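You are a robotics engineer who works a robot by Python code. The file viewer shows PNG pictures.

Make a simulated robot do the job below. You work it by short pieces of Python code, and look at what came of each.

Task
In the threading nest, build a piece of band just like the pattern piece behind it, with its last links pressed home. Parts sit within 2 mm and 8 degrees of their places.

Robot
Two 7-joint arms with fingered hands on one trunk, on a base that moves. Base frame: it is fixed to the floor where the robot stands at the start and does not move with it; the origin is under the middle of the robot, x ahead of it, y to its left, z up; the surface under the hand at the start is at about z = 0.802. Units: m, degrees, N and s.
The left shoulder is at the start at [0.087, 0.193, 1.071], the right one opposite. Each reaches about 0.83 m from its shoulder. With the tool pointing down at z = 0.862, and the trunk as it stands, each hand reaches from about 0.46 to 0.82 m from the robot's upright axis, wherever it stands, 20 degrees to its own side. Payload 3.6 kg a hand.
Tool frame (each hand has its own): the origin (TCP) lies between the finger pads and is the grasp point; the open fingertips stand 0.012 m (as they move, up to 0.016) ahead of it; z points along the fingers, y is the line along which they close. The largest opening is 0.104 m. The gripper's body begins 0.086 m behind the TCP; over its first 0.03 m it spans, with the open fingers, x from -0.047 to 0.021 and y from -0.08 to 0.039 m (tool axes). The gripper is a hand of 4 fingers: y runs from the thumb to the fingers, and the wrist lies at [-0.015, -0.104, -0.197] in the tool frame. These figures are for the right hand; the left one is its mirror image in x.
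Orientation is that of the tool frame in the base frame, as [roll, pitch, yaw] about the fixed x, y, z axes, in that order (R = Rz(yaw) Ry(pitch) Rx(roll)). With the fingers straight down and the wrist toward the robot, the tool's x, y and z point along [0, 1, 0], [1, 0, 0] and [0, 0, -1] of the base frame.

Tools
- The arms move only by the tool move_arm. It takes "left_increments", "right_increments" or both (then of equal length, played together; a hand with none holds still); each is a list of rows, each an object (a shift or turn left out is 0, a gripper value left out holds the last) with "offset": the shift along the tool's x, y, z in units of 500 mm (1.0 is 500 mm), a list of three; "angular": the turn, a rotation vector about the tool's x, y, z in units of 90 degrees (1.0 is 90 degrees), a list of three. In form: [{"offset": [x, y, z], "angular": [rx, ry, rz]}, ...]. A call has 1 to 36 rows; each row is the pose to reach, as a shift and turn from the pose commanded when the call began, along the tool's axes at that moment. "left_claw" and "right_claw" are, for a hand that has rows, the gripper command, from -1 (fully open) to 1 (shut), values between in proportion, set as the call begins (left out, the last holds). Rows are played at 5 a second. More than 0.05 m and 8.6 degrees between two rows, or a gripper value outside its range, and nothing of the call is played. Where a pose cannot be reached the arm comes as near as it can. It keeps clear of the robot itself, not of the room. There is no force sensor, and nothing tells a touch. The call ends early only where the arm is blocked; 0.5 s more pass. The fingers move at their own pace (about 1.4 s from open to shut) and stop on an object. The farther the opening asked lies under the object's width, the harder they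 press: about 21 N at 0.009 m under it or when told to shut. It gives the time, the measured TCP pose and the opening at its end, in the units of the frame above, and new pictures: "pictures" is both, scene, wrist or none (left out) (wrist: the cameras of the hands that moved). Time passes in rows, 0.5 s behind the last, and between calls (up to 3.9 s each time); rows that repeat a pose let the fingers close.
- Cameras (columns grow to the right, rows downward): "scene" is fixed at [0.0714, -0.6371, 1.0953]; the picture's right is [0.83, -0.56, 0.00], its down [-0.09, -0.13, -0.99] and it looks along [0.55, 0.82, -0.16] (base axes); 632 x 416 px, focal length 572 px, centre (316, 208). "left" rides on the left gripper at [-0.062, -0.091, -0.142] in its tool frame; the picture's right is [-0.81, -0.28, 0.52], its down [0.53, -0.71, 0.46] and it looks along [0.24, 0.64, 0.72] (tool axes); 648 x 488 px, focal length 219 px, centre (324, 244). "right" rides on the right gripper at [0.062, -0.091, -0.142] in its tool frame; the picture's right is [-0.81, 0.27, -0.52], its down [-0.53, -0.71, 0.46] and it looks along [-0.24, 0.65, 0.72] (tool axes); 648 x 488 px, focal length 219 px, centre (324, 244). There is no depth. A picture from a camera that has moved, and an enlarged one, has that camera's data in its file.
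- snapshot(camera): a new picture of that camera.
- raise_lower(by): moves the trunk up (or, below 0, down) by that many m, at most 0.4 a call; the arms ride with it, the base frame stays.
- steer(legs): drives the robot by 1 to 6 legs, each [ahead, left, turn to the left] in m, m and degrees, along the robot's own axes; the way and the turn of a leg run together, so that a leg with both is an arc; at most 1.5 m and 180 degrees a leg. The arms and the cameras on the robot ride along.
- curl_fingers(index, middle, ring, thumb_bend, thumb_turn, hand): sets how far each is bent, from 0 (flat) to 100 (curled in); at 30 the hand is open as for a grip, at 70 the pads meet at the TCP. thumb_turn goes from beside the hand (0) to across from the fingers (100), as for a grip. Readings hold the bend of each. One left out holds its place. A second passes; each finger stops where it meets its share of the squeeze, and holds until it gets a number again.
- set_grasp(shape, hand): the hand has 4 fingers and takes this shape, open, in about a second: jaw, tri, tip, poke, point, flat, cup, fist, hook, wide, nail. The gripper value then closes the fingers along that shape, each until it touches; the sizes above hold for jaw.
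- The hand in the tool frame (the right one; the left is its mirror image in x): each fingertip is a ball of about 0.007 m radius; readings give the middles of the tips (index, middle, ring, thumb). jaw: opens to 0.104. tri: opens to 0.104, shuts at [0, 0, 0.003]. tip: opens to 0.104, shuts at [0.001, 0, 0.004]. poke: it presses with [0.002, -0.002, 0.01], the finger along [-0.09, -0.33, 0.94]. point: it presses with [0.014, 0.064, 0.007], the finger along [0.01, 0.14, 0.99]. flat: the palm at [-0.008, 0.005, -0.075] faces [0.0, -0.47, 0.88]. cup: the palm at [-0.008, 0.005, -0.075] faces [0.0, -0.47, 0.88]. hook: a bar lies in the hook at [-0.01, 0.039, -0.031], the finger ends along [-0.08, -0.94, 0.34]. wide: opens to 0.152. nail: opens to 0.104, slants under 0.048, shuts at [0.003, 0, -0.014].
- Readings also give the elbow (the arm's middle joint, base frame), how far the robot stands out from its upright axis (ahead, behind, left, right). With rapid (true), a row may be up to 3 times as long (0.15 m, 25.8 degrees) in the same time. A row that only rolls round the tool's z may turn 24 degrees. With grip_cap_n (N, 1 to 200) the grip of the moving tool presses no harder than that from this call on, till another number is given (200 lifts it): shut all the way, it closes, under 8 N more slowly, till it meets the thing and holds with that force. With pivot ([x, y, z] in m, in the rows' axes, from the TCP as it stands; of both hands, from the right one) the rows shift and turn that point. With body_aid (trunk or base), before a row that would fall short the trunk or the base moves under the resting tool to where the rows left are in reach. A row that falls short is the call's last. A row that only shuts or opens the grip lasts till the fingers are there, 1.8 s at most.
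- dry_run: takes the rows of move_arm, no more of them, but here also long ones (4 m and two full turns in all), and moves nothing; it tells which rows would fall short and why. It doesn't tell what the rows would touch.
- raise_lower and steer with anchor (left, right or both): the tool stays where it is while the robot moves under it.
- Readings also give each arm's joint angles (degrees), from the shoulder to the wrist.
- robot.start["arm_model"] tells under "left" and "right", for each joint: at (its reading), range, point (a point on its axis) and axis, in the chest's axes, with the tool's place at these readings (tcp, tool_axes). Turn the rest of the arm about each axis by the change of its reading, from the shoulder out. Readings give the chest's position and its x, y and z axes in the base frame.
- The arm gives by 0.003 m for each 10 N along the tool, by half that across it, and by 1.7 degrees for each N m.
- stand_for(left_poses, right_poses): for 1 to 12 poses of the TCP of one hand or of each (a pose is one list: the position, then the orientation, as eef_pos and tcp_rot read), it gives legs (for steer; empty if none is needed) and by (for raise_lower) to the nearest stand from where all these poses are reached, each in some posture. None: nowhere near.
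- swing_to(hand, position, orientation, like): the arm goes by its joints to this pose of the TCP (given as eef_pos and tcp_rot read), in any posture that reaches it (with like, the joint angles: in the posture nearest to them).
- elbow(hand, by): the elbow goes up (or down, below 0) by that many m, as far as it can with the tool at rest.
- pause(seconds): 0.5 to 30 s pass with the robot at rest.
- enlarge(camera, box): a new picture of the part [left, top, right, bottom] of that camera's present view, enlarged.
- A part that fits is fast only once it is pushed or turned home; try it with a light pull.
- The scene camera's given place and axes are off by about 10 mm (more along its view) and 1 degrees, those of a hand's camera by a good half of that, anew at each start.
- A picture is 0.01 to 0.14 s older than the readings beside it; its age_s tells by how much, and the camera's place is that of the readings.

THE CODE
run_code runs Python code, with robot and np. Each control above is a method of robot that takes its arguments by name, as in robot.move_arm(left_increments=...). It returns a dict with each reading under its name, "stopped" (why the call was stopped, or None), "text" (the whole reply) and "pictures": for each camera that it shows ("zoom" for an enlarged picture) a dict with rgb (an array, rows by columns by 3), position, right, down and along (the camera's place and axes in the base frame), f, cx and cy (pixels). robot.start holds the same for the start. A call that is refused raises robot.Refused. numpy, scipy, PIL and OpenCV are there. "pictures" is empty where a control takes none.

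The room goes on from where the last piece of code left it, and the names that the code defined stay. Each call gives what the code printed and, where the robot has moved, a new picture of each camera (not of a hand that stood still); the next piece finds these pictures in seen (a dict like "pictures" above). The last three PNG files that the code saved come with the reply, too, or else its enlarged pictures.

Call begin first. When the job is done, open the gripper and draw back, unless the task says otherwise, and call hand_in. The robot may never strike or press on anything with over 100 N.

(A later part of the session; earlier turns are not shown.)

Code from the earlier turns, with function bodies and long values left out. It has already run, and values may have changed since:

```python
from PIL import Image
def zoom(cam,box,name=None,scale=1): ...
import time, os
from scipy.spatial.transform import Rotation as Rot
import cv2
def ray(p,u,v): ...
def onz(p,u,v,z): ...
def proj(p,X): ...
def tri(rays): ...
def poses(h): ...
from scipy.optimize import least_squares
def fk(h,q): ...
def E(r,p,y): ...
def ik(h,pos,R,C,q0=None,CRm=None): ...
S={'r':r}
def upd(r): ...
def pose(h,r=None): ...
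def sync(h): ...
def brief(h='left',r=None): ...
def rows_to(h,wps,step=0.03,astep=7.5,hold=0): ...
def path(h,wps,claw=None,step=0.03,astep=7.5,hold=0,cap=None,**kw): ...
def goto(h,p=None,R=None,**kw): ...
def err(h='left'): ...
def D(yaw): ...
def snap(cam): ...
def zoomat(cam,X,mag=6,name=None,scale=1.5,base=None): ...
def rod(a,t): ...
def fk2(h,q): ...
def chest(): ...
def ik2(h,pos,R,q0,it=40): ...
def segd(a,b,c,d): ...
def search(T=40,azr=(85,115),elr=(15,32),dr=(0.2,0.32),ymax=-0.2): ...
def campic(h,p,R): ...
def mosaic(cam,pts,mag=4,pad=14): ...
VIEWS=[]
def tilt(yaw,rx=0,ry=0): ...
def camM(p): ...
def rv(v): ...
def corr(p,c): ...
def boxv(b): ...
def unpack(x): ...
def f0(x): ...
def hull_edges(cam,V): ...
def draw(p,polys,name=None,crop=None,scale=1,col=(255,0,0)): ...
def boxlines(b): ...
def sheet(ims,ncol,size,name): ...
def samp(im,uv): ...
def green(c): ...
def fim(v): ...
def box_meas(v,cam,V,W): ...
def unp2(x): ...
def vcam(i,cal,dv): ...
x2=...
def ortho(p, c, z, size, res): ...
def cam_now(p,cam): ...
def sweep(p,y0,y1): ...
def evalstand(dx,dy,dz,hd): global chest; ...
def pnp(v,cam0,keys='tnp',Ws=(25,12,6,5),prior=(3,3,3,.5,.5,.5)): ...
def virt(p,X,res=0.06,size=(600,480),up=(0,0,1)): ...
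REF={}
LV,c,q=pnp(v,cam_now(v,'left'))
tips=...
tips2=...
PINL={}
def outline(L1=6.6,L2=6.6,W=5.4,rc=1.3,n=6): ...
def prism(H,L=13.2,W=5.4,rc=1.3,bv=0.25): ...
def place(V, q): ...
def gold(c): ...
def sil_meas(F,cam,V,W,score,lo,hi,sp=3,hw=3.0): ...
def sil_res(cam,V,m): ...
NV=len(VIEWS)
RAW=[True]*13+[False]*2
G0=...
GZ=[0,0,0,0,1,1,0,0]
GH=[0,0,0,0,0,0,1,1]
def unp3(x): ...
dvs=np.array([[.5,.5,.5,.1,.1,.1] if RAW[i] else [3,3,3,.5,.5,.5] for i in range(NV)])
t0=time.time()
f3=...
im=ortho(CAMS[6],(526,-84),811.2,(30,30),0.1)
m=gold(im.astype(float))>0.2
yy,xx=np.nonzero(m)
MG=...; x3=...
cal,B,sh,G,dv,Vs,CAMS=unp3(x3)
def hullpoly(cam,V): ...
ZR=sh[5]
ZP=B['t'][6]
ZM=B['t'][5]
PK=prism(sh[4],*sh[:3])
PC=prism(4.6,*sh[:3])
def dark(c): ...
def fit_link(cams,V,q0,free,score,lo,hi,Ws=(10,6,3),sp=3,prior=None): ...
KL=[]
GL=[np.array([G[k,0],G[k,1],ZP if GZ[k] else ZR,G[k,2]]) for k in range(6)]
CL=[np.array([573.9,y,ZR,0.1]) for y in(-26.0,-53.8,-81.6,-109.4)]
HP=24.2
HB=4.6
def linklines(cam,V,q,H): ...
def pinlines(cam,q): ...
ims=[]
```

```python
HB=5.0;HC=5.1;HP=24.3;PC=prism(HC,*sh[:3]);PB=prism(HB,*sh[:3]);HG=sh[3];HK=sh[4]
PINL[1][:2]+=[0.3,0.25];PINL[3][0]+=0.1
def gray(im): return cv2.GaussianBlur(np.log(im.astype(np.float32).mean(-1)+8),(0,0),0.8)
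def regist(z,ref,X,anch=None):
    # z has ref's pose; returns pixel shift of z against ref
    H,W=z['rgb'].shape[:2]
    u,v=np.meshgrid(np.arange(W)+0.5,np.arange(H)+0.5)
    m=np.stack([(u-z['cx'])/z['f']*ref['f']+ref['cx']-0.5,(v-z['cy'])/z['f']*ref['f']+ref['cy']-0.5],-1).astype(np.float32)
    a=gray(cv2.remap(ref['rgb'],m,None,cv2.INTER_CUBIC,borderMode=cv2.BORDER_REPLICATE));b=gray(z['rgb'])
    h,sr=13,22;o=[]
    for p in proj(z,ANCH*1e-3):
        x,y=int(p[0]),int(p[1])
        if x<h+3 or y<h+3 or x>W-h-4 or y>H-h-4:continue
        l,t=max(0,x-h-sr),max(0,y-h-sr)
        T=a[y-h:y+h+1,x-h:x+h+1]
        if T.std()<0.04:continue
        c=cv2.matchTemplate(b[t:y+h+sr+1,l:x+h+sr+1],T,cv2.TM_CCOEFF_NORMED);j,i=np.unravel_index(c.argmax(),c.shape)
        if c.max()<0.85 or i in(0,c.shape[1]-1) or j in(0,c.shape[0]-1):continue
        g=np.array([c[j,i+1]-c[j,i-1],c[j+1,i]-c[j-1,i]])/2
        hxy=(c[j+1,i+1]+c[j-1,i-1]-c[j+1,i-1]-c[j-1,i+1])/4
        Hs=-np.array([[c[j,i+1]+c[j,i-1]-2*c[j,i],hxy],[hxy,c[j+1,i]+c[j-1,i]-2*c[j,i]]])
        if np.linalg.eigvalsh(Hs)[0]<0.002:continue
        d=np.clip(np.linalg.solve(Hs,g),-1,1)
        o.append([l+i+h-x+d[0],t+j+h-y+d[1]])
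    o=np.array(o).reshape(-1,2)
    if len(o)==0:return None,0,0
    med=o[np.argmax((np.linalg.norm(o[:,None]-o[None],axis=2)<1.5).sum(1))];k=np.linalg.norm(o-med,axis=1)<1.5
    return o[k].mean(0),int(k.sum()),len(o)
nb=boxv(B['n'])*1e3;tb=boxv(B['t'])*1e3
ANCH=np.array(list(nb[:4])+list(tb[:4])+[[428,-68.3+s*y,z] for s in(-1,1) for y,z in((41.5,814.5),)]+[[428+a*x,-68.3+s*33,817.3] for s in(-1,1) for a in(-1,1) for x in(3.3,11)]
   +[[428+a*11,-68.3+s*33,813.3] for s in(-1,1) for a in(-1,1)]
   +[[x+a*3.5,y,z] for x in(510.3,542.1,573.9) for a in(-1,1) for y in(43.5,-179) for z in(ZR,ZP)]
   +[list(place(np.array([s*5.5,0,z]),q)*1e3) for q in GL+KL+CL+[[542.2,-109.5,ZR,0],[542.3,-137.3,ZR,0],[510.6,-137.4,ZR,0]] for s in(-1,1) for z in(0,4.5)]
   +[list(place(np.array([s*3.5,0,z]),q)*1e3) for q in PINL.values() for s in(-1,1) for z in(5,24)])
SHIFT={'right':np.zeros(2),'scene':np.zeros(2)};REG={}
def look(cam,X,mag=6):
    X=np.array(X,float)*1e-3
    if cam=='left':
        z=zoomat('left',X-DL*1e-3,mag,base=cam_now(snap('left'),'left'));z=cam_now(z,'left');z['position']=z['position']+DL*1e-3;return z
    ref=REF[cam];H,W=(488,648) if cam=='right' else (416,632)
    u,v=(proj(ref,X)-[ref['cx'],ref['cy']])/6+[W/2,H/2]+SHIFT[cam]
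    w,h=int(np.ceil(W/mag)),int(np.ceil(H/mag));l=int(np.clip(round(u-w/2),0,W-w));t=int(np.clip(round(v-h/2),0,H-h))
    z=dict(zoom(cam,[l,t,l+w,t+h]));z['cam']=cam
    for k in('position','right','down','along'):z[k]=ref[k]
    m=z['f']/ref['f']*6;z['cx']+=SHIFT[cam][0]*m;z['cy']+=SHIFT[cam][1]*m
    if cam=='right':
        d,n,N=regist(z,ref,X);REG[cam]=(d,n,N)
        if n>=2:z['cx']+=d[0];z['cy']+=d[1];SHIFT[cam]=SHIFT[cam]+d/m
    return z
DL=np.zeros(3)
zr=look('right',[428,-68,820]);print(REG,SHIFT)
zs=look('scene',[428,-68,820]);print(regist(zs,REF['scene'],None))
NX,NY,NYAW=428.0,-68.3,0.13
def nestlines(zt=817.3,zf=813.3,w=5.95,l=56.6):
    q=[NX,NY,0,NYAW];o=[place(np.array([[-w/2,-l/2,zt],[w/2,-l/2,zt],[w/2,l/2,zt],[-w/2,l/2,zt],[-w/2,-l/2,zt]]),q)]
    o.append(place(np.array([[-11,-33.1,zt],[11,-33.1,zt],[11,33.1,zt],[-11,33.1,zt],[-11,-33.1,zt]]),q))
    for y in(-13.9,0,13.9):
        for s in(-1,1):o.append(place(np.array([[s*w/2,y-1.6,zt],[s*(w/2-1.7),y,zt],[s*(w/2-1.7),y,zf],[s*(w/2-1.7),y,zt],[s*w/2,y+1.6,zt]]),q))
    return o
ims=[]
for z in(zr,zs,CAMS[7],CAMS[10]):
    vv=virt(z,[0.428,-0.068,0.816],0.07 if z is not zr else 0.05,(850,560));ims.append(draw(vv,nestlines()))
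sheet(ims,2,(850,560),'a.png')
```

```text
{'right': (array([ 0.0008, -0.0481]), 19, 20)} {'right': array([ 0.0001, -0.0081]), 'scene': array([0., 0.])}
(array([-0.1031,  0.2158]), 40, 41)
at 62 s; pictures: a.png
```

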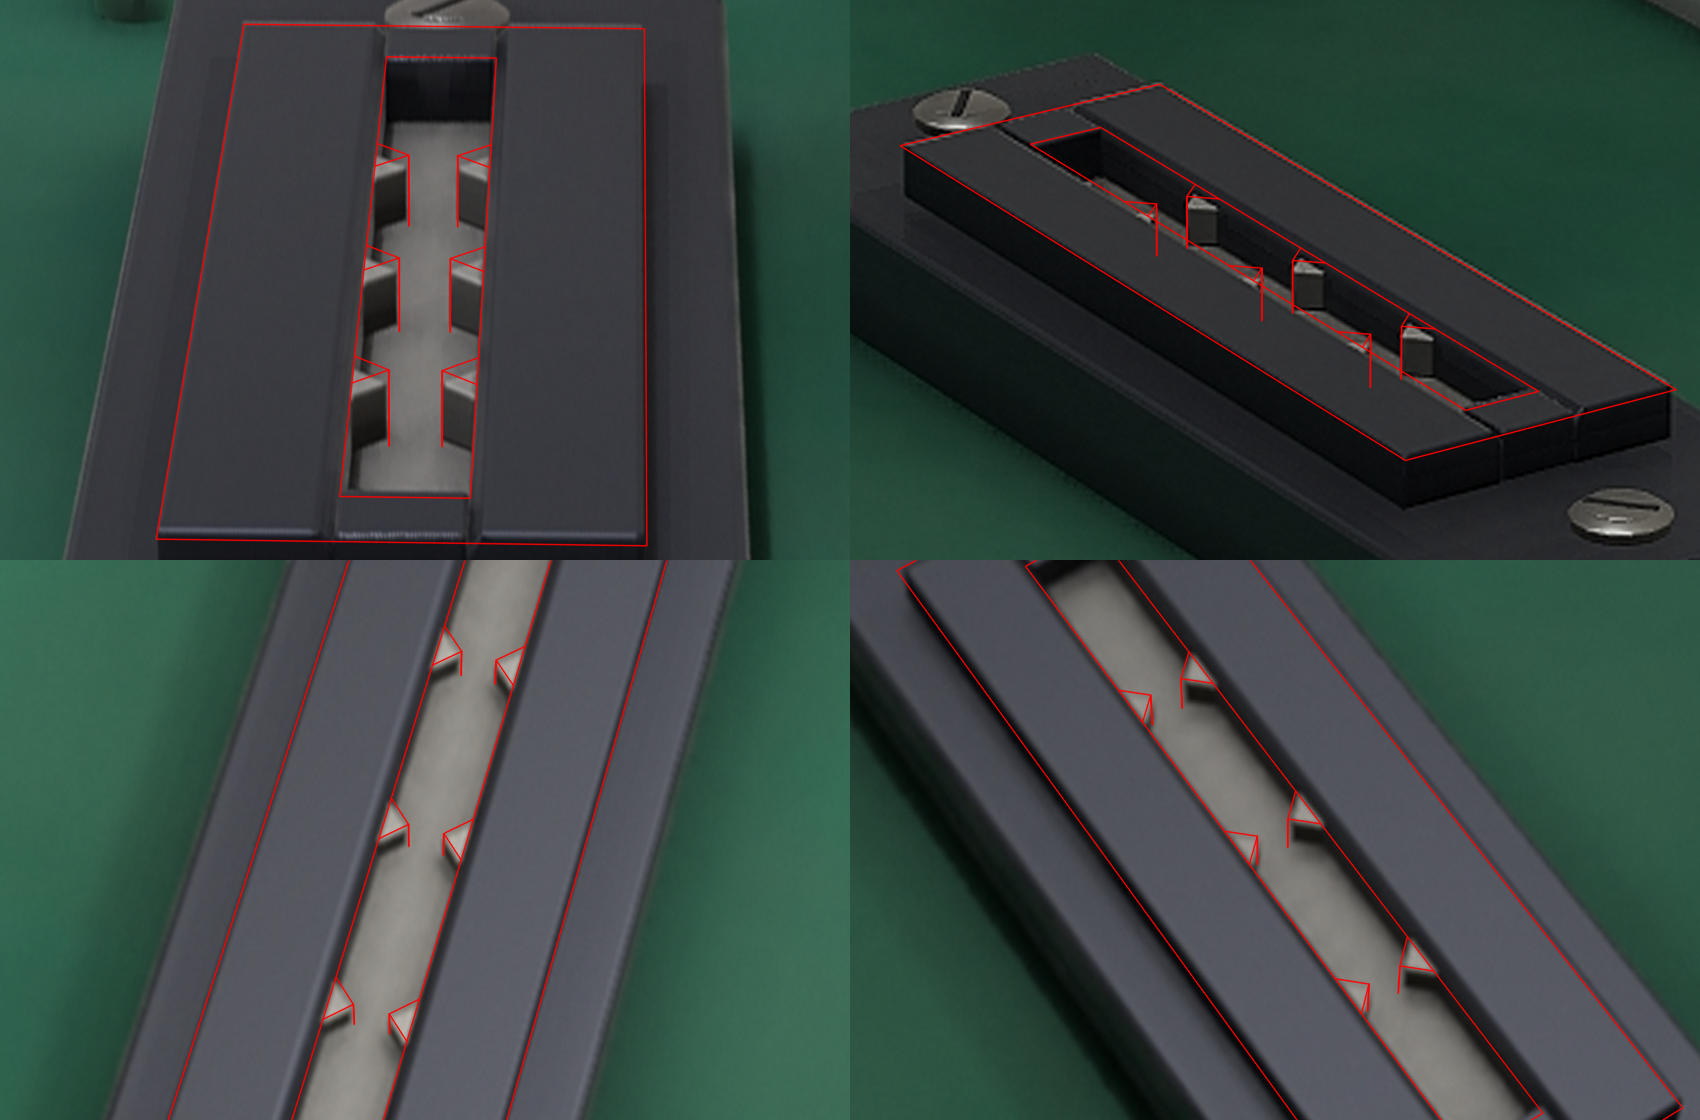

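```python
ZT,ZF=817.45,813.9
from PIL import ImageDraw
def gridim(vv,X,axes,ext=12,step=2,col=(255,255,0),polys=[]):
    # ticks/cross at X (mm) along two world axes
    im=draw(vv,polys);X=np.array(X,float)
    for a in np.arange(-ext,ext+.1,step):
        for b in np.arange(-ext,ext+.1,step):
            u,v=proj(vv,(X+a*np.array(axes[0])+b*np.array(axes[1]))*1e-3)
            cv2.circle(im,(int(u),int(v)),2 if (a%10==0 and b%10==0) else 0,(255,0,0) if (a==0 or b==0) else col,-1)
    return im
def goW(p,R,tol=0.3,**kw):
    # closed loop on readings, p in mm
    p=np.array(p,float)*1e-3;sync('left');r=goto('left',p,R,**kw)
    return r
r=goW([428,-68,835],D(-90),claw=0.9,hold=3,step=0.02);brief()
r=goW([428,-68,835],D(-90),hold=1);brief()
r=goW([428,-68,835],D(-90),hold=1);brief()
X=np.array([428,-68,850.])
zr=look('right',X-[0,0,10]);print(REG);zs=look('scene',X);zl=look('left',X)
sheet([gridim(virt(zr,X*1e-3,0.06,(850,560)),X,([1,0,0],[0,0,1]),20),gridim(virt(zs,X*1e-3,0.06,(850,560)),X,([1,0,0],[0,0,1]),20),gridim(virt(zl,X*1e-3,0.06,(850,560)),X,([1,0,0],[0,1,0]),20)],2,(850,560),'a.png')
```

```text
left t 64.1 pos [0.4277, -0.0685, 0.8373] rot [179.9, -0.1, -90.1] w 0.0059 tips [-0.0036, 0.01, -0.0133] [-0.0027, -0.011, -0.0148] stop None
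left t 64.7 pos [0.4271, -0.0693, 0.8342] rot [-180.0, -0.1, -90.1] w 0.0059 tips [-0.0036, 0.01, -0.0133] [-0.0027, -0.011, -0.0148] stop None
left t 65.2 pos [0.4267, -0.0671, 0.8365] rot [-179.6, 0.4, -89.6] w 0.0059 tips [-0.0036, 0.01, -0.0133] [-0.0027, -0.011, -0.0148] stop None
{'right': (array([-0.0374,  1.2735]), 15, 16)}
at 65 s; pictures: scene, left, a.png
```

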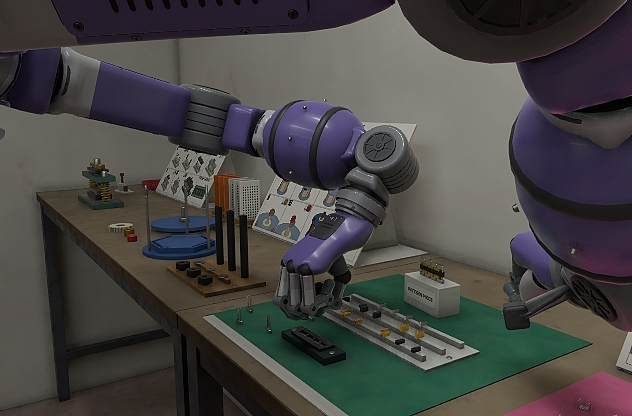

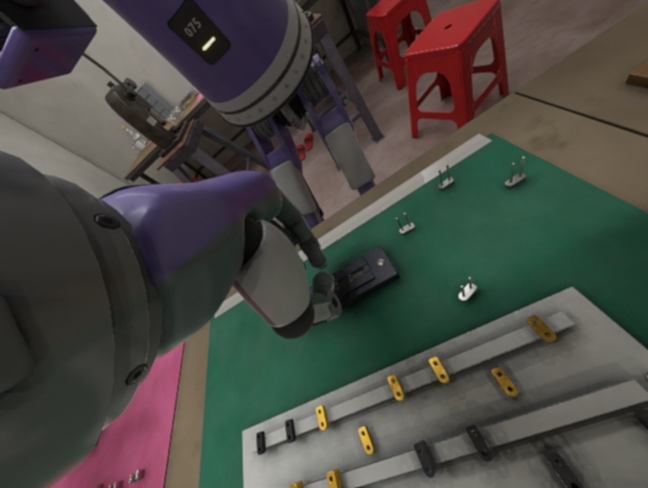

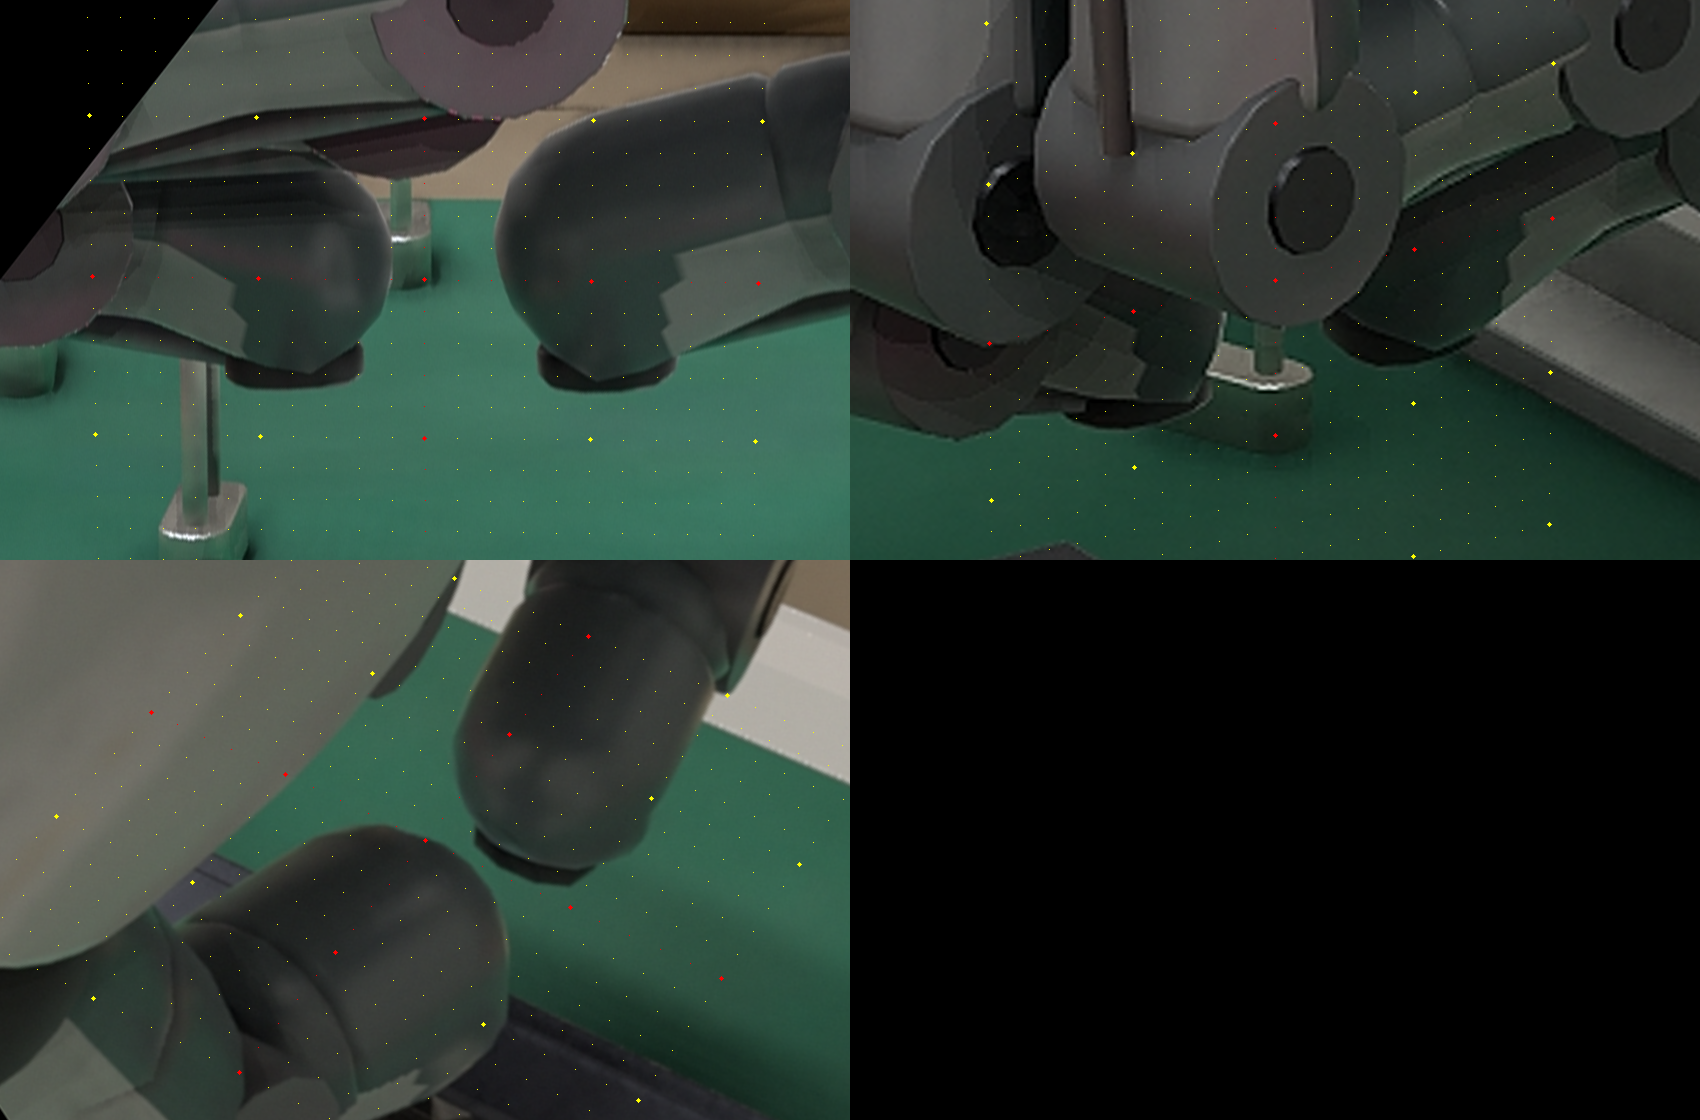

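```python
def tmatch(b,T,c0,sr):
    h,w=T.shape[0]//2,T.shape[1]//2;x,y=c0;l,t=max(0,x-w-sr),max(0,y-h-sr)
    c=cv2.matchTemplate(b[t:y+h+sr+1,l:x+w+sr+1],T,cv2.TM_CCOEFF_NORMED);j,i=np.unravel_index(c.argmax(),c.shape);d=np.zeros(2)
    if 0<i<c.shape[1]-1:d[0]=0.5*(c[j,i-1]-c[j,i+1])/(c[j,i-1]+c[j,i+1]-2*c[j,i])
    if 0<j<c.shape[0]-1:d[1]=0.5*(c[j-1,i]-c[j+1,i])/(c[j-1,i]+c[j+1,i]-2*c[j,i])
    return np.array([l+i+w,t+j+h])+d,c.max()
def dk(im): return cv2.GaussianBlur(np.clip(im.astype(np.float32).mean(-1),0,55),(0,0),1)
vr0=virt(zr,X*1e-3,0.06,(850,560));vs0=virt(zs,X*1e-3,0.06,(850,560))
TR=dk(vr0['rgb'])[375-35:375+36,580-60:580+61];TS=dk(vs0['rgb'])[335-40:335+41,530-65:530+66]
def track():
    vr=virt(look('right',X-[0,0,10]),X*1e-3,0.06,(850,560));vs=virt(look('scene',X),X*1e-3,0.06,(850,560))
    a,ca=tmatch(dk(vr['rgb']),TR,(580,375),110);b,cb=tmatch(dk(vs['rgb']),TS,(530,335),110)
    A=np.array([vr['right'],vr['down'],vs['right'],vs['down']])
    y=np.r_[a-[580,375],b-[530,335]]*0.06;d=np.linalg.lstsq(A,y,rcond=None)[0]
    return d,np.linalg.norm(A@d-y),min(ca,cb)
def rel(d,rot=(0,0,0),n=1,hold=0,**kw):
    # world-axes shift (mm) and rotvec (deg) from the commanded pose
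    R=pose('left')[1];rows=[{'offset':(R.T@np.array(d,float)*1e-3/0.5*(i+1)/n).tolist(),'angular':(R.T@np.array(rot,float)/90*(i+1)/n).tolist()} for i in range(n)]
    rows+=[rows[-1]]*hold
    if 'claw' in kw:kw['left_claw']=float(kw.pop('claw'))
    if 'cap' in kw:kw['grip_cap_n']=kw.pop('cap')
    r=upd(robot.move_arm(left_increments=rows,**kw))
    if r['stopped']:print('STOPPED',r['stopped'])
    return r
p0=pose('left')[0]*1e3;cum=np.zeros(3);t0=time.time()
for d in[None,(0,0,0),(0,0,0),(0.5,0,0),(0.5,0,0),(0,0.5,0),(0,0.5,0),(0,0,-0.5),(0,0,-0.5),(-0.5,0,0),(-0.5,0,0),(0,-0.5,0),(0,-0.5,0),(0,0,-2),None,(0,0,3)]:
    if d is None: upd(robot.pause(seconds=1))
    else: rel(d);cum+=d
    t,e,c=track();print(d,'cmd',cum,'seen',np.round(t,2),round(e,2),round(c,2),'read',np.round(pose('left')[0]*1e3-p0,1),S['r']['left_tcp_rot'],S['r']['left_fingertips'][3])
print(time.time()-t0)
```

```text
None cmd [0. 0. 0.] seen [0.14 0.09 0.3 ] 0.24 0.98 read [0.2 0.1 0. ] [-179.7, 0.4, -89.6] [-0.0027, -0.011, -0.0148]
(0, 0, 0) cmd [0. 0. 0.] seen [0.16 0.12 0.27] 0.24 0.98 read [0.2 0.1 0. ] [-179.7, 0.4, -89.6] [-0.0027, -0.011, -0.0148]
(0, 0, 0) cmd [0. 0. 0.] seen [0.15 0.1  0.27] 0.24 0.99 read [0.2 0.  0. ] [-179.7, 0.4, -89.6] [-0.0027, -0.011, -0.0148]
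(0.5, 0, 0) cmd [0.5 0.  0. ] seen [ 1.76 -0.06  0.38] 0.19 0.97 read [ 3.  -0.1 -0.1] [-179.6, 0.4, -89.6] [-0.0027, -0.011, -0.0148]
(0.5, 0, 0) cmd [1. 0. 0.] seen [1.62 0.18 0.36] 0.23 0.97 read [ 2.9  0.  -0.1] [-179.7, 0.4, -89.6] [-0.0027, -0.011, -0.0148]
(0, 0.5, 0) cmd [1.  0.5 0. ] seen [ 1.37  0.51 -0.36] 0.23 0.98 read [ 2.6  1.2 -2.3] [-179.7, 0.4, -89.6] [-0.0027, -0.011, -0.0148]
(0, 0.5, 0) cmd [1. 1. 0.] seen [ 2.02  1.23 -0.49] 0.26 0.98 read [ 2.7  1.5 -1.7] [-179.7, 0.4, -89.6] [-0.0027, -0.011, -0.0148]
(0, 0, -0.5) cmd [ 1.   1.  -0.5] seen [ 2.36  2.59 -0.82] 0.11 0.98 read [ 3.7  1.9 -1.3] [-179.7, 0.4, -89.6] [-0.0027, -0.011, -0.0148]
(0, 0, -0.5) cmd [ 1.  1. -1.] seen [ 2.44  2.52 -1.32] 0.67 0.98 read [ 2.6  2.6 -3. ] [-179.7, 0.4, -89.6] [-0.0027, -0.011, -0.0148]
(-0.5, 0, 0) cmd [ 0.5  1.  -1. ] seen [ 2.4   2.49 -1.76] 0.2 0.98 read [ 2.5  2.5 -3.1] [-179.7, 0.4, -89.6] [-0.0027, -0.011, -0.0148]
(-0.5, 0, 0) cmd [ 0.  1. -1.] seen [ 1.55  2.51 -1.53] 0.22 0.99 read [ 2.6  2.8 -2.8] [-179.6, 0.4, -89.6] [-0.0027, -0.011, -0.0148]
(0, -0.5, 0) cmd [ 0.   0.5 -1. ] seen [ 2.32  3.03 -1.99] 0.21 0.98 read [ 3.6  2.7 -2.6] [-179.7, 0.4, -89.6] [-0.0027, -0.011, -0.0148]
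(0, -0.5, 0) cmd [ 0.  0. -1.] seen [ 2.    1.77 -1.73] 0.3 0.98 read [ 3.7  0.8 -3.9] [-179.7, 0.4, -89.6] [-0.0027, -0.011, -0.0148]
(0, 0, -2) cmd [ 0.  0. -3.] seen [ 1.85  1.4  -3.53] 0.65 0.97 read [ 4.1  0.9 -5.9] [-179.7, 0.4, -89.6] [-0.0027, -0.011, -0.0148]
None cmd [ 0.  0. -3.] seen [ 1.9   1.32 -3.7 ] 0.19 0.96 read [ 4.2  0.9 -5.8] [-179.7, 0.4, -89.6] [-0.0027, -0.011, -0.0148]
(0, 0, 3) cmd [0. 0. 0.] seen [ 2.02  1.46 -0.57] 0.21 0.98 read [ 3.4  2.3 -1.5] [-179.6, 0.4, -89.6] [-0.0027, -0.011, -0.0148]
42.612892866134644
at 74 s; pictures: scene, 299_zoom.png, 301_zoom.png, 302_zoom.png
```

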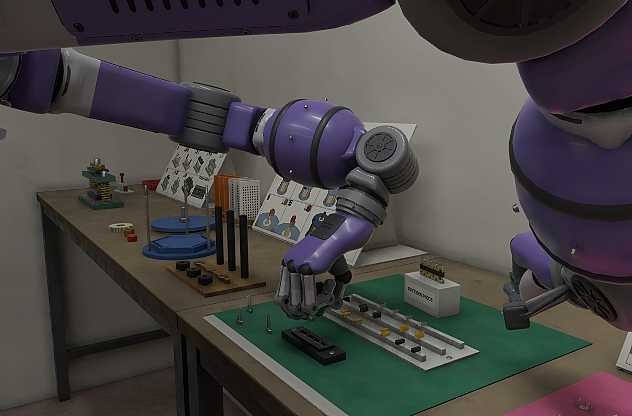

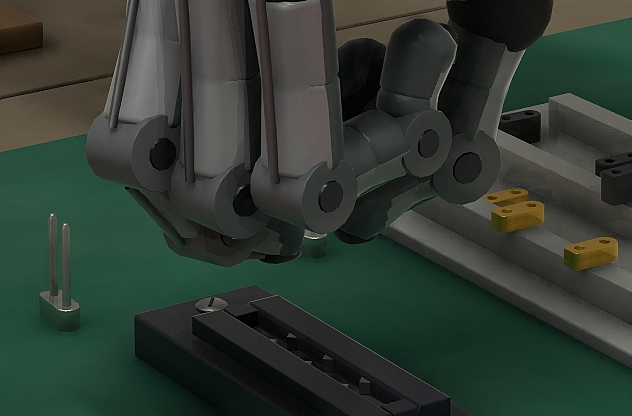

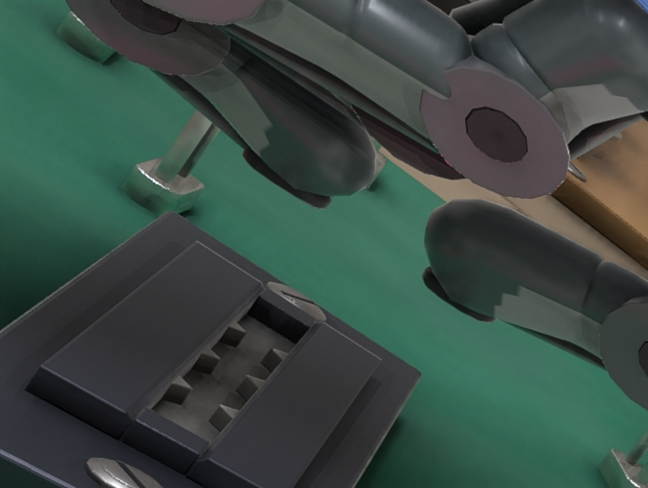

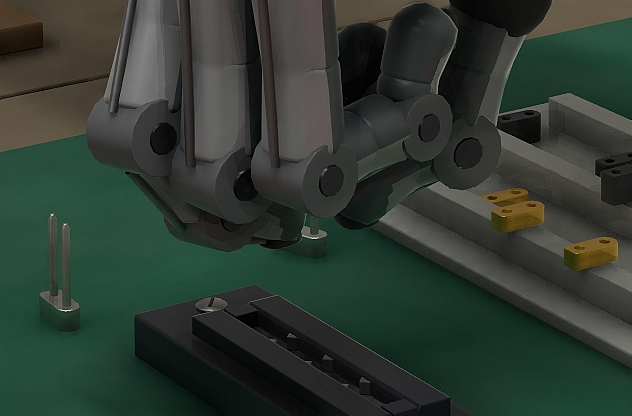

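```python
def test(seq):
    last=track()[0];out=[]
    for d,n,hold in seq:
        rel(d,n=n,hold=hold);t,e,c=track();out.append(t-last-d)
        print(d,n,hold,'err',np.round(t-last-d,2),'at',np.round(t,2),round(e,2),'read',np.round(pose('left')[0]*1e3-p0,1),S['r']['left_joint angles'],S['r']['chest position']);last=t
    return np.array(out)
o=test([((-0.02,0,0),1,2)]*3+[((-0.1,0,0),1,2)]*4+[((0,-0.2,0),1,2)]*4+[((0,0,-1),10,2),((0,0,1),10,2)]*2)
Image.fromarray(np.zeros((8,8,3),np.uint8)).save('a.png')
```

```text
(-0.02, 0, 0) 1 2 err [-0.03  0.19 -0.29] at [ 1.96  1.64 -0.85] 0.22 read [ 3.4  2.3 -1.8] [104.3, 28.2, -90.3, 81.6, 111.5, -96.5, -114.2] [0.0386, -0.0817, 1.166]
(-0.02, 0, 0) 1 2 err [-0.02 -0.06  0.  ] at [ 1.92  1.57 -0.85] 0.22 read [ 3.3  2.3 -1.8] [104.3, 28.2, -90.3, 81.6, 111.5, -96.5, -114.2] [0.0386, -0.0817, 1.166]
(-0.02, 0, 0) 1 2 err [0.05 0.01 0.01] at [ 1.94  1.59 -0.84] 0.22 read [ 3.3  2.3 -1.8] [104.3, 28.2, -90.3, 81.6, 111.5, -96.5, -114.2] [0.0386, -0.0817, 1.166]
(-0.1, 0, 0) 1 2 err [ 0.1   0.02 -0.  ] at [ 1.94  1.61 -0.84] 0.22 read [ 3.3  2.3 -1.8] [104.3, 28.2, -90.3, 81.6, 111.5, -96.5, -114.2] [0.0386, -0.0817, 1.166]
(-0.1, 0, 0) 1 2 err [ 0.09 -0.   -0.01] at [ 1.94  1.61 -0.85] 0.23 read [ 3.3  2.3 -1.8] [104.3, 28.2, -90.3, 81.6, 111.5, -96.5, -114.2] [0.0386, -0.0817, 1.166]
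(-0.1, 0, 0) 1 2 err [ 0.12 -0.02  0.01] at [ 1.95  1.59 -0.84] 0.22 read [ 3.3  2.3 -1.8] [104.3, 28.2, -90.3, 81.6, 111.5, -96.5, -114.2] [0.0386, -0.0817, 1.166]
(-0.1, 0, 0) 1 2 err [ 0.09  0.02 -0.01] at [ 1.95  1.61 -0.85] 0.22 read [ 3.3  2.3 -1.8] [104.3, 28.2, -90.3, 81.6, 111.5, -96.5, -114.2] [0.0386, -0.0817, 1.166]
(0, -0.2, 0) 1 2 err [-0.01  0.19 -0.  ] at [ 1.94  1.61 -0.85] 0.22 read [ 3.3  2.3 -1.8] [104.3, 28.2, -90.3, 81.6, 111.5, -96.5, -114.2] [0.0386, -0.0817, 1.166]
(0, -0.2, 0) 1 2 err [-0.52 -0.67 -0.01] at [ 1.42  0.73 -0.86] 0.22 read [ 3.5  0.2 -2.7] [104.3, 28.1, -90.3, 81.7, 111.5, -96.5, -114.0] [0.0386, -0.0817, 1.166]
(0, -0.2, 0) 1 2 err [-0.52  1.06 -0.19] at [ 0.89  1.6  -1.04] 0.25 read [ 3.   0.4 -2.7] [104.3, 28.2, -90.3, 81.9, 111.5, -96.5, -113.9] [0.0386, -0.0817, 1.166]
(0, -0.2, 0) 1 2 err [ 0.07 -0.51  0.23] at [ 0.96  0.88 -0.81] 0.23 read [ 3.   0.3 -2.6] [104.3, 28.1, -90.3, 81.9, 111.5, -96.5, -113.9] [0.0386, -0.0817, 1.166]
(0, 0, -1) 10 2 err [ 0.3  -0.05  0.72] at [ 1.26  0.83 -1.09] 0.22 read [ 3.3  0.3 -2.9] [104.2, 28.1, -90.2, 81.7, 111.4, -96.5, -114.0] [0.0386, -0.0817, 1.166]
(0, 0, 1) 10 2 err [0.01 0.04 0.07] at [ 1.27  0.88 -0.02] 0.23 read [ 2.   0.6 -0.6] [104.2, 28.1, -90.1, 81.8, 111.5, -96.6, -113.9] [0.0386, -0.0817, 1.166]
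(0, 0, -1) 10 2 err [-0.51 -0.78  0.02] at [ 0.76  0.1  -1.  ] 0.22 read [ 1.6 -0.2 -2.5] [104.1, 28.0, -90.0, 81.8, 111.3, -96.6, -113.8] [0.0386, -0.0818, 1.166]
(0, 0, 1) 10 2 err [-0.81  0.7  -0.11] at [-0.05  0.8  -0.11] 0.23 read [ 0.2  0.  -0.9] [104.1, 28.2, -90.0, 82.2, 111.4, -96.6, -113.6] [0.0386, -0.0817, 1.166]
at 92 s; pictures: scene, a.png
```

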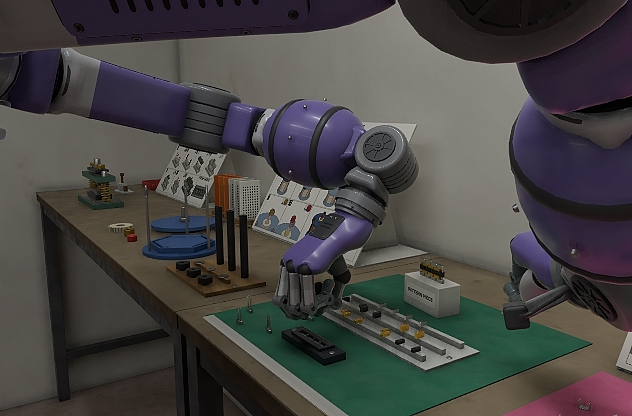

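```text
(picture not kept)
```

```python
def test2(seq):
    last=track()[0];out=[]
    for d,n,hold in seq:
        rel(d,n=n,hold=hold);t,e,c=track();out.append(np.r_[d,t-last-d,t,pose('left')[0]*1e3-p0]);last=t
    return np.array(out)
o=test2([((0,0,-0.7),1,1)]*6+[((0,0,0.7),1,1)]*9+[((0,0,-0.7),1,1)]*3+[((0,0.7,0),1,1)]*4+[((0,-0.7,0),1,1)]*8+[((0,0.7,0),1,1)]*4)
print(np.round(o,2));print(o[:,3:6].std(0))
Image.fromarray(np.zeros((8,8,3),np.uint8)).save('a.png')
```

```text
[[ 0.    0.   -0.7  -0.04 -0.12 -0.28 -0.09  0.69 -1.09  1.4  -0.1  -2.4 ]
 [ 0.    0.   -0.7   0.01 -0.09 -0.13 -0.08  0.6  -1.92  0.2  -0.1  -3.3 ]
 [ 0.    0.   -0.7   0.   -0.07 -0.32 -0.08  0.53 -2.94  1.2   0.8  -4.9 ]
 [ 0.    0.   -0.7  -0.08 -0.11  0.53 -0.16  0.42 -3.1   1.2   0.7  -4.9 ]
 [ 0.    0.   -0.7   0.94 -0.7  -0.29  0.78 -0.29 -4.09  2.2   0.8  -5.3 ]
 [ 0.    0.   -0.7  -0.02  0.09 -0.3   0.76 -0.2  -5.1   1.3   0.1  -6.9 ]
 [ 0.    0.    0.7  -0.11 -0.11 -0.02  0.65 -0.3  -4.41  2.2  -0.5  -5.8 ]
 [ 0.    0.    0.7   0.06  0.03 -0.39  0.71 -0.27 -4.11  2.2  -0.4  -5.7 ]
 [ 0.    0.    0.7  -0.02  0.1   0.29  0.69 -0.18 -3.12  2.3  -0.3  -4.7 ]
 [ 0.    0.    0.7  -0.02 -0.01 -0.11  0.66 -0.19 -2.53  1.7  -0.6  -2.3 ]
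 [ 0.    0.    0.7  -0.96  0.75  0.77 -0.29  0.56 -1.05  1.5   0.9  -2.4 ]
 [ 0.    0.    0.7   0.02 -0.01  0.31 -0.27  0.55 -0.04  0.7   0.5  -0.9 ]
 [ 0.    0.    0.7   0.02  0.17  0.07 -0.25  0.73  0.73  0.7  -0.7  -0.9 ]
 [ 0.    0.    0.7   0.55  0.96  0.03  0.29  1.68  1.46  1.8   1.    1.  ]
 [ 0.    0.    0.7   0.91 -0.47 -0.14  1.21  1.21  2.02  1.7   1.2   0.4 ]
 [ 0.    0.   -0.7   0.95 -0.63 -0.26  2.16  0.58  1.06  3.7   0.1  -0.6 ]
 [ 0.    0.   -0.7  -0.86  0.2   0.    1.3   0.78  0.36  3.5   0.2  -1.5 ]
 [ 0.    0.   -0.7   0.15 -0.37 -0.    1.45  0.41 -0.34  1.9   0.4  -1.4 ]
 [ 0.    0.7   0.   -0.11 -0.83 -0.01  1.34  0.27 -0.35  1.8   0.4  -1.4 ]
 [ 0.    0.7   0.    0.47  0.07 -0.08  1.81  1.04 -0.43  2.1   0.5  -1.8 ]
 [ 0.    0.7   0.   -0.81  0.01  0.16  1.    1.76 -0.27  2.3   1.5  -2.4 ]
 [ 0.    0.7   0.    0.53  0.21 -0.05  1.52  2.66 -0.32  2.    1.8  -2.  ]
 [ 0.   -0.7   0.   -0.85  1.3   0.07  0.67  3.26 -0.25  1.7   3.   -2.4 ]
 [ 0.   -0.7   0.   -0.44 -0.06  0.05  0.24  2.51 -0.2   1.8   2.1  -1.  ]
 [ 0.   -0.7   0.    0.75 -0.11 -0.19  0.98  1.69 -0.39  1.5   1.   -1.4 ]
 [ 0.   -0.7   0.    0.82  0.75 -0.16  1.8   1.75 -0.55  3.4   1.3  -1.7 ]
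 [ 0.   -0.7   0.   -0.41 -0.74  0.25  1.39  0.31 -0.3   3.3   0.6  -1.  ]
 [ 0.   -0.7   0.    0.18 -0.29 -0.21  1.57 -0.68 -0.51  3.8  -0.8  -2.6 ]
 [ 0.   -0.7   0.    0.8   0.78 -0.27  2.37 -0.6  -0.78  2.8  -0.4  -0.4 ]
 [ 0.   -0.7   0.   -0.38 -1.17  0.34  2.   -2.47 -0.44  2.2  -3.2  -2.7 ]
 [ 0.    0.7   0.   -0.12 -0.71 -0.06  1.88 -2.48 -0.5   2.1  -3.1  -2.7 ]
 [ 0.    0.7   0.   -0.86 -0.16  0.03  1.02 -1.93 -0.47  2.3  -2.4  -2.7 ]
 [ 0.    0.7   0.   -0.3  -0.41  0.23  0.72 -1.64 -0.24  1.4  -1.2  -1.5 ]
 [ 0.    0.7   0.   -0.03  0.44 -0.29  0.69 -0.5  -0.53  1.4  -1.2  -1.6 ]]
[0.5353 0.5237 0.2558]
at 109 s; pictures: scene, a.png
```

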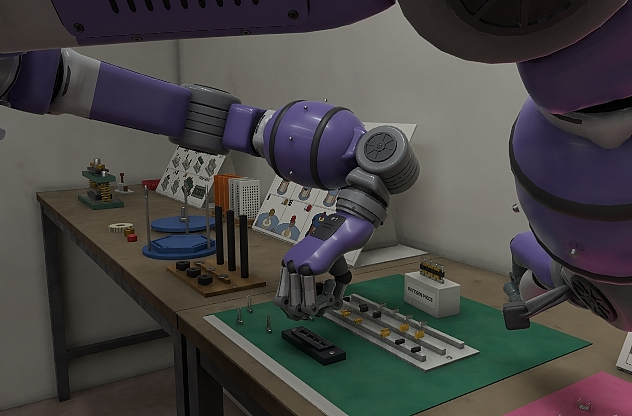

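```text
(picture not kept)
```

```python
_P0=robot.start['pictures']['left'];_p0,_R0=pose('left',robot.start)
# camera in tool frame, averaged over the views, with calibration
_c=[];_M=[]
for i in range(13):
    if VIEWS[i]['cam']=='left':
        c=corr(VIEWS[i],cal['left']);p,R=VIEWS[i]['pose'];_c.append(R.T@(c['position']-p));_M.append(R.T@camM(c))
CT=np.mean(_c,0);MT=Rot.from_matrix(_M).mean().as_matrix();print(CT,np.std(_c,0))
def cam2tool(c):
    R=camM(c)@MT.T;return (c['position']-R@CT)*1e3,R
def tool2cam(p,R,z):
    q=dict(z);q['position']=np.array(p)*1e-3+R@CT;q['right'],q['down'],q['along']=(R@MT).T;q['cam']='left';return q
HANDPOLY=np.array([[0,140],[100,175],[270,160],[320,205],[345,270],[348,320],[300,350],[240,320],[170,380],[100,488],[0,488]],np.float32)
def edge_meas(F,cam,a,b,inside,W,hw=2.5,sp=6,mag=1):
    # edge a-b of a top face; green lies on the side away from 'inside'
    t=np.linspace(0.02,0.98,max(4,int(np.linalg.norm(b-a)/0.003)));P3=a+t[:,None]*(b-a)
    ok=(P3-cam['position'])@cam['along']>0.03;P3=P3[ok]
    if len(P3)<3:return np.zeros((0,7))
    uv=proj(cam,P3);d=uv[-1]-uv[0];d/=np.linalg.norm(d);nr=np.array([d[1],-d[0]])
    nr*=-np.sign(nr@(proj(cam,P3[len(P3)//2]+0.02*(inside-P3[len(P3)//2]))-uv[len(P3)//2]))
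    H,Wd=F.shape[:2];k=(uv[:,0]>12)&(uv[:,0]<Wd-12)&(uv[:,1]>12)&(uv[:,1]<H-12)
    k&=np.array([cv2.pointPolygonTest(HANDPOLY,(float(u),float(v)),False)<0 for u,v in uv]);uv=uv[k];P3=P3[k]
    if len(uv)==0:return np.zeros((0,7))
    s=np.arange(-W-hw,W+hw+.01,0.25);h=int(hw*4)
    pr=np.mean([samp(F,uv[:,None]+kk*d+s[None,:,None]*nr) for kk in(-1,0,1)],0);g=green(pr);out=[]
    for m in range(len(uv)):
        if np.isnan(g[m]).any():continue
        gg=np.where((g[m,:-2*h]<0.06)&(g[m,2*h:]>0.12),g[m,h+3:len(s)-h+3]-g[m,h-3:-h-3],0)
        if gg.max()<=0:continue
        a_=np.argmax(gg)+h
        for it in range(2):
            ci,co=pr[m,a_-h],pr[m,a_+h];y=(pr[m,a_-h:a_+h+1]-ci)@(co-ci)/((co-ci)@(co-ci))
            off=s[a_+h]-np.trapezoid(np.clip(y,0,1),dx=0.25);a_=int(np.clip(round((off-s[0])*4),h,len(s)-h-1))
        out.append((*P3[m],*nr,*(uv[m]+off*nr)))
    return np.array(out).reshape(-1,7)
DL=np.zeros(3)
def locate(verbose=False):
    global DL
    z=dict(snap('left'));p,R=pose('left');cam0=tool2cam(p*1e3+DL,R,z);F=z['rgb'].astype(np.float32)
    c=np.zeros(6);tc=p*1e3+DL
    def mk(c): return tool2cam(tc+c[:3],rv(np.radians(c[3:]))@R,z)
    for W in(5,2,1.5):
        cm=mk(c);ms=[];ws=[]
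        for k in 'tnp':
            V=boxv(B[k]);ctr=V[:4].mean(0)
            for i in range(4):
                a,b=V[i],V[(i+1)%4];n=(a+b)/2-ctr
                if n@(cm['position']-a)<0: m=edge_meas(F,cm,a,b,ctr,W);w=1
                else: m=edge_meas(F,cm,V[4+i],V[4+(i+1)%4],V[4:].mean(0),W);w=0.3 if k!='n' else 0.2
                ms.append(m);ws+= [w]*len(m)
        m=np.vstack(ms);ws=np.array(ws)
        f=lambda c:np.r_[((proj(mk(c),m[:,:3])-m[:,5:7])*m[:,3:5]).sum(1)*ws/0.15,c/[3,3,3,.2,.2,.2]]
        s=least_squares(f,c,loss='cauchy');c=s.x
    pw=tc+c[:3];Rw=rv(np.radians(c[3:]))@R;DL=pw-p*1e3
    S['pw'],S['Rw'],S['lz']=pw,Rw,mk(c)
    if verbose:print('locate',np.round(pw,2),'DL',np.round(DL,2),'drot',np.round(c[3:],2),len(m),round(np.median(np.abs(s.fun)),2),'sd',np.round(np.sqrt(np.diag(np.linalg.inv(s.jac.T@s.jac)))[:3],2))
    return pw,Rw
NAILT=np.array([-2.5,-9,-7.5])
for d in[(0,0,0),(1,0,0),(0,1.5,0),(0,0,2),(-2,-1,0),(0,0,-3)]:
    rel(d,hold=1);t0=time.time();pw,Rw=locate(True);t1=time.time();print(np.round(pw+Rw@NAILT-track()[0],2),round(t1-t0,1))
Image.fromarray(draw(S['lz'],sum([boxlines(b) for b in B.values()],[]),scale=2)).save('a.png')
```

```text
[-0.0565 -0.0922 -0.1413] [0.0011 0.0014 0.0011]
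locate [431.27 -67.99 835.23] DL [3.17 0.31 0.33] drot [-0.13  0.11  0.01] 134 0.34 sd [0.06 0.32 0.1 ]
[439.53 -64.93 843.29] 1.1
locate [432.55 -66.8  835.46] DL [ 3.25 -0.9   1.56] drot [-0.39  0.43  0.03] 135 0.25 sd [0.06 0.34 0.09]
[439.73 -63.9  843.24] 1.1
locate [432.08 -65.77 835.22] DL [ 3.38 -0.47  1.22] drot [-0.08  0.04 -0.01] 136 0.35 sd [0.05 0.27 0.12]
[439.6  -64.41 843.13] 1.0
locate [432.02 -65.77 837.43] DL [ 3.12 -0.77  0.63] drot [-0.11  0.24 -0.02] 136 0.3 sd [0.07 0.36 0.11]
[439.74 -64.97 843.74] 1.0
locate [430.03 -66.77 837.5 ] DL [ 3.83 -0.17  0.2 ] drot [-0.23  0.37  0.01] 139 0.36 sd [0.1  0.45 0.14]
[439.62 -64.59 843.32] 1.0
locate [430.16 -66.93 835.35] DL [3.06 0.17 0.15] drot [-0.08  0.27  0.  ] 134 0.38 sd [0.07 0.35 0.12]
[439.64 -65.14 843.43] 1.7
at 112 s; pictures: scene, a.png
```

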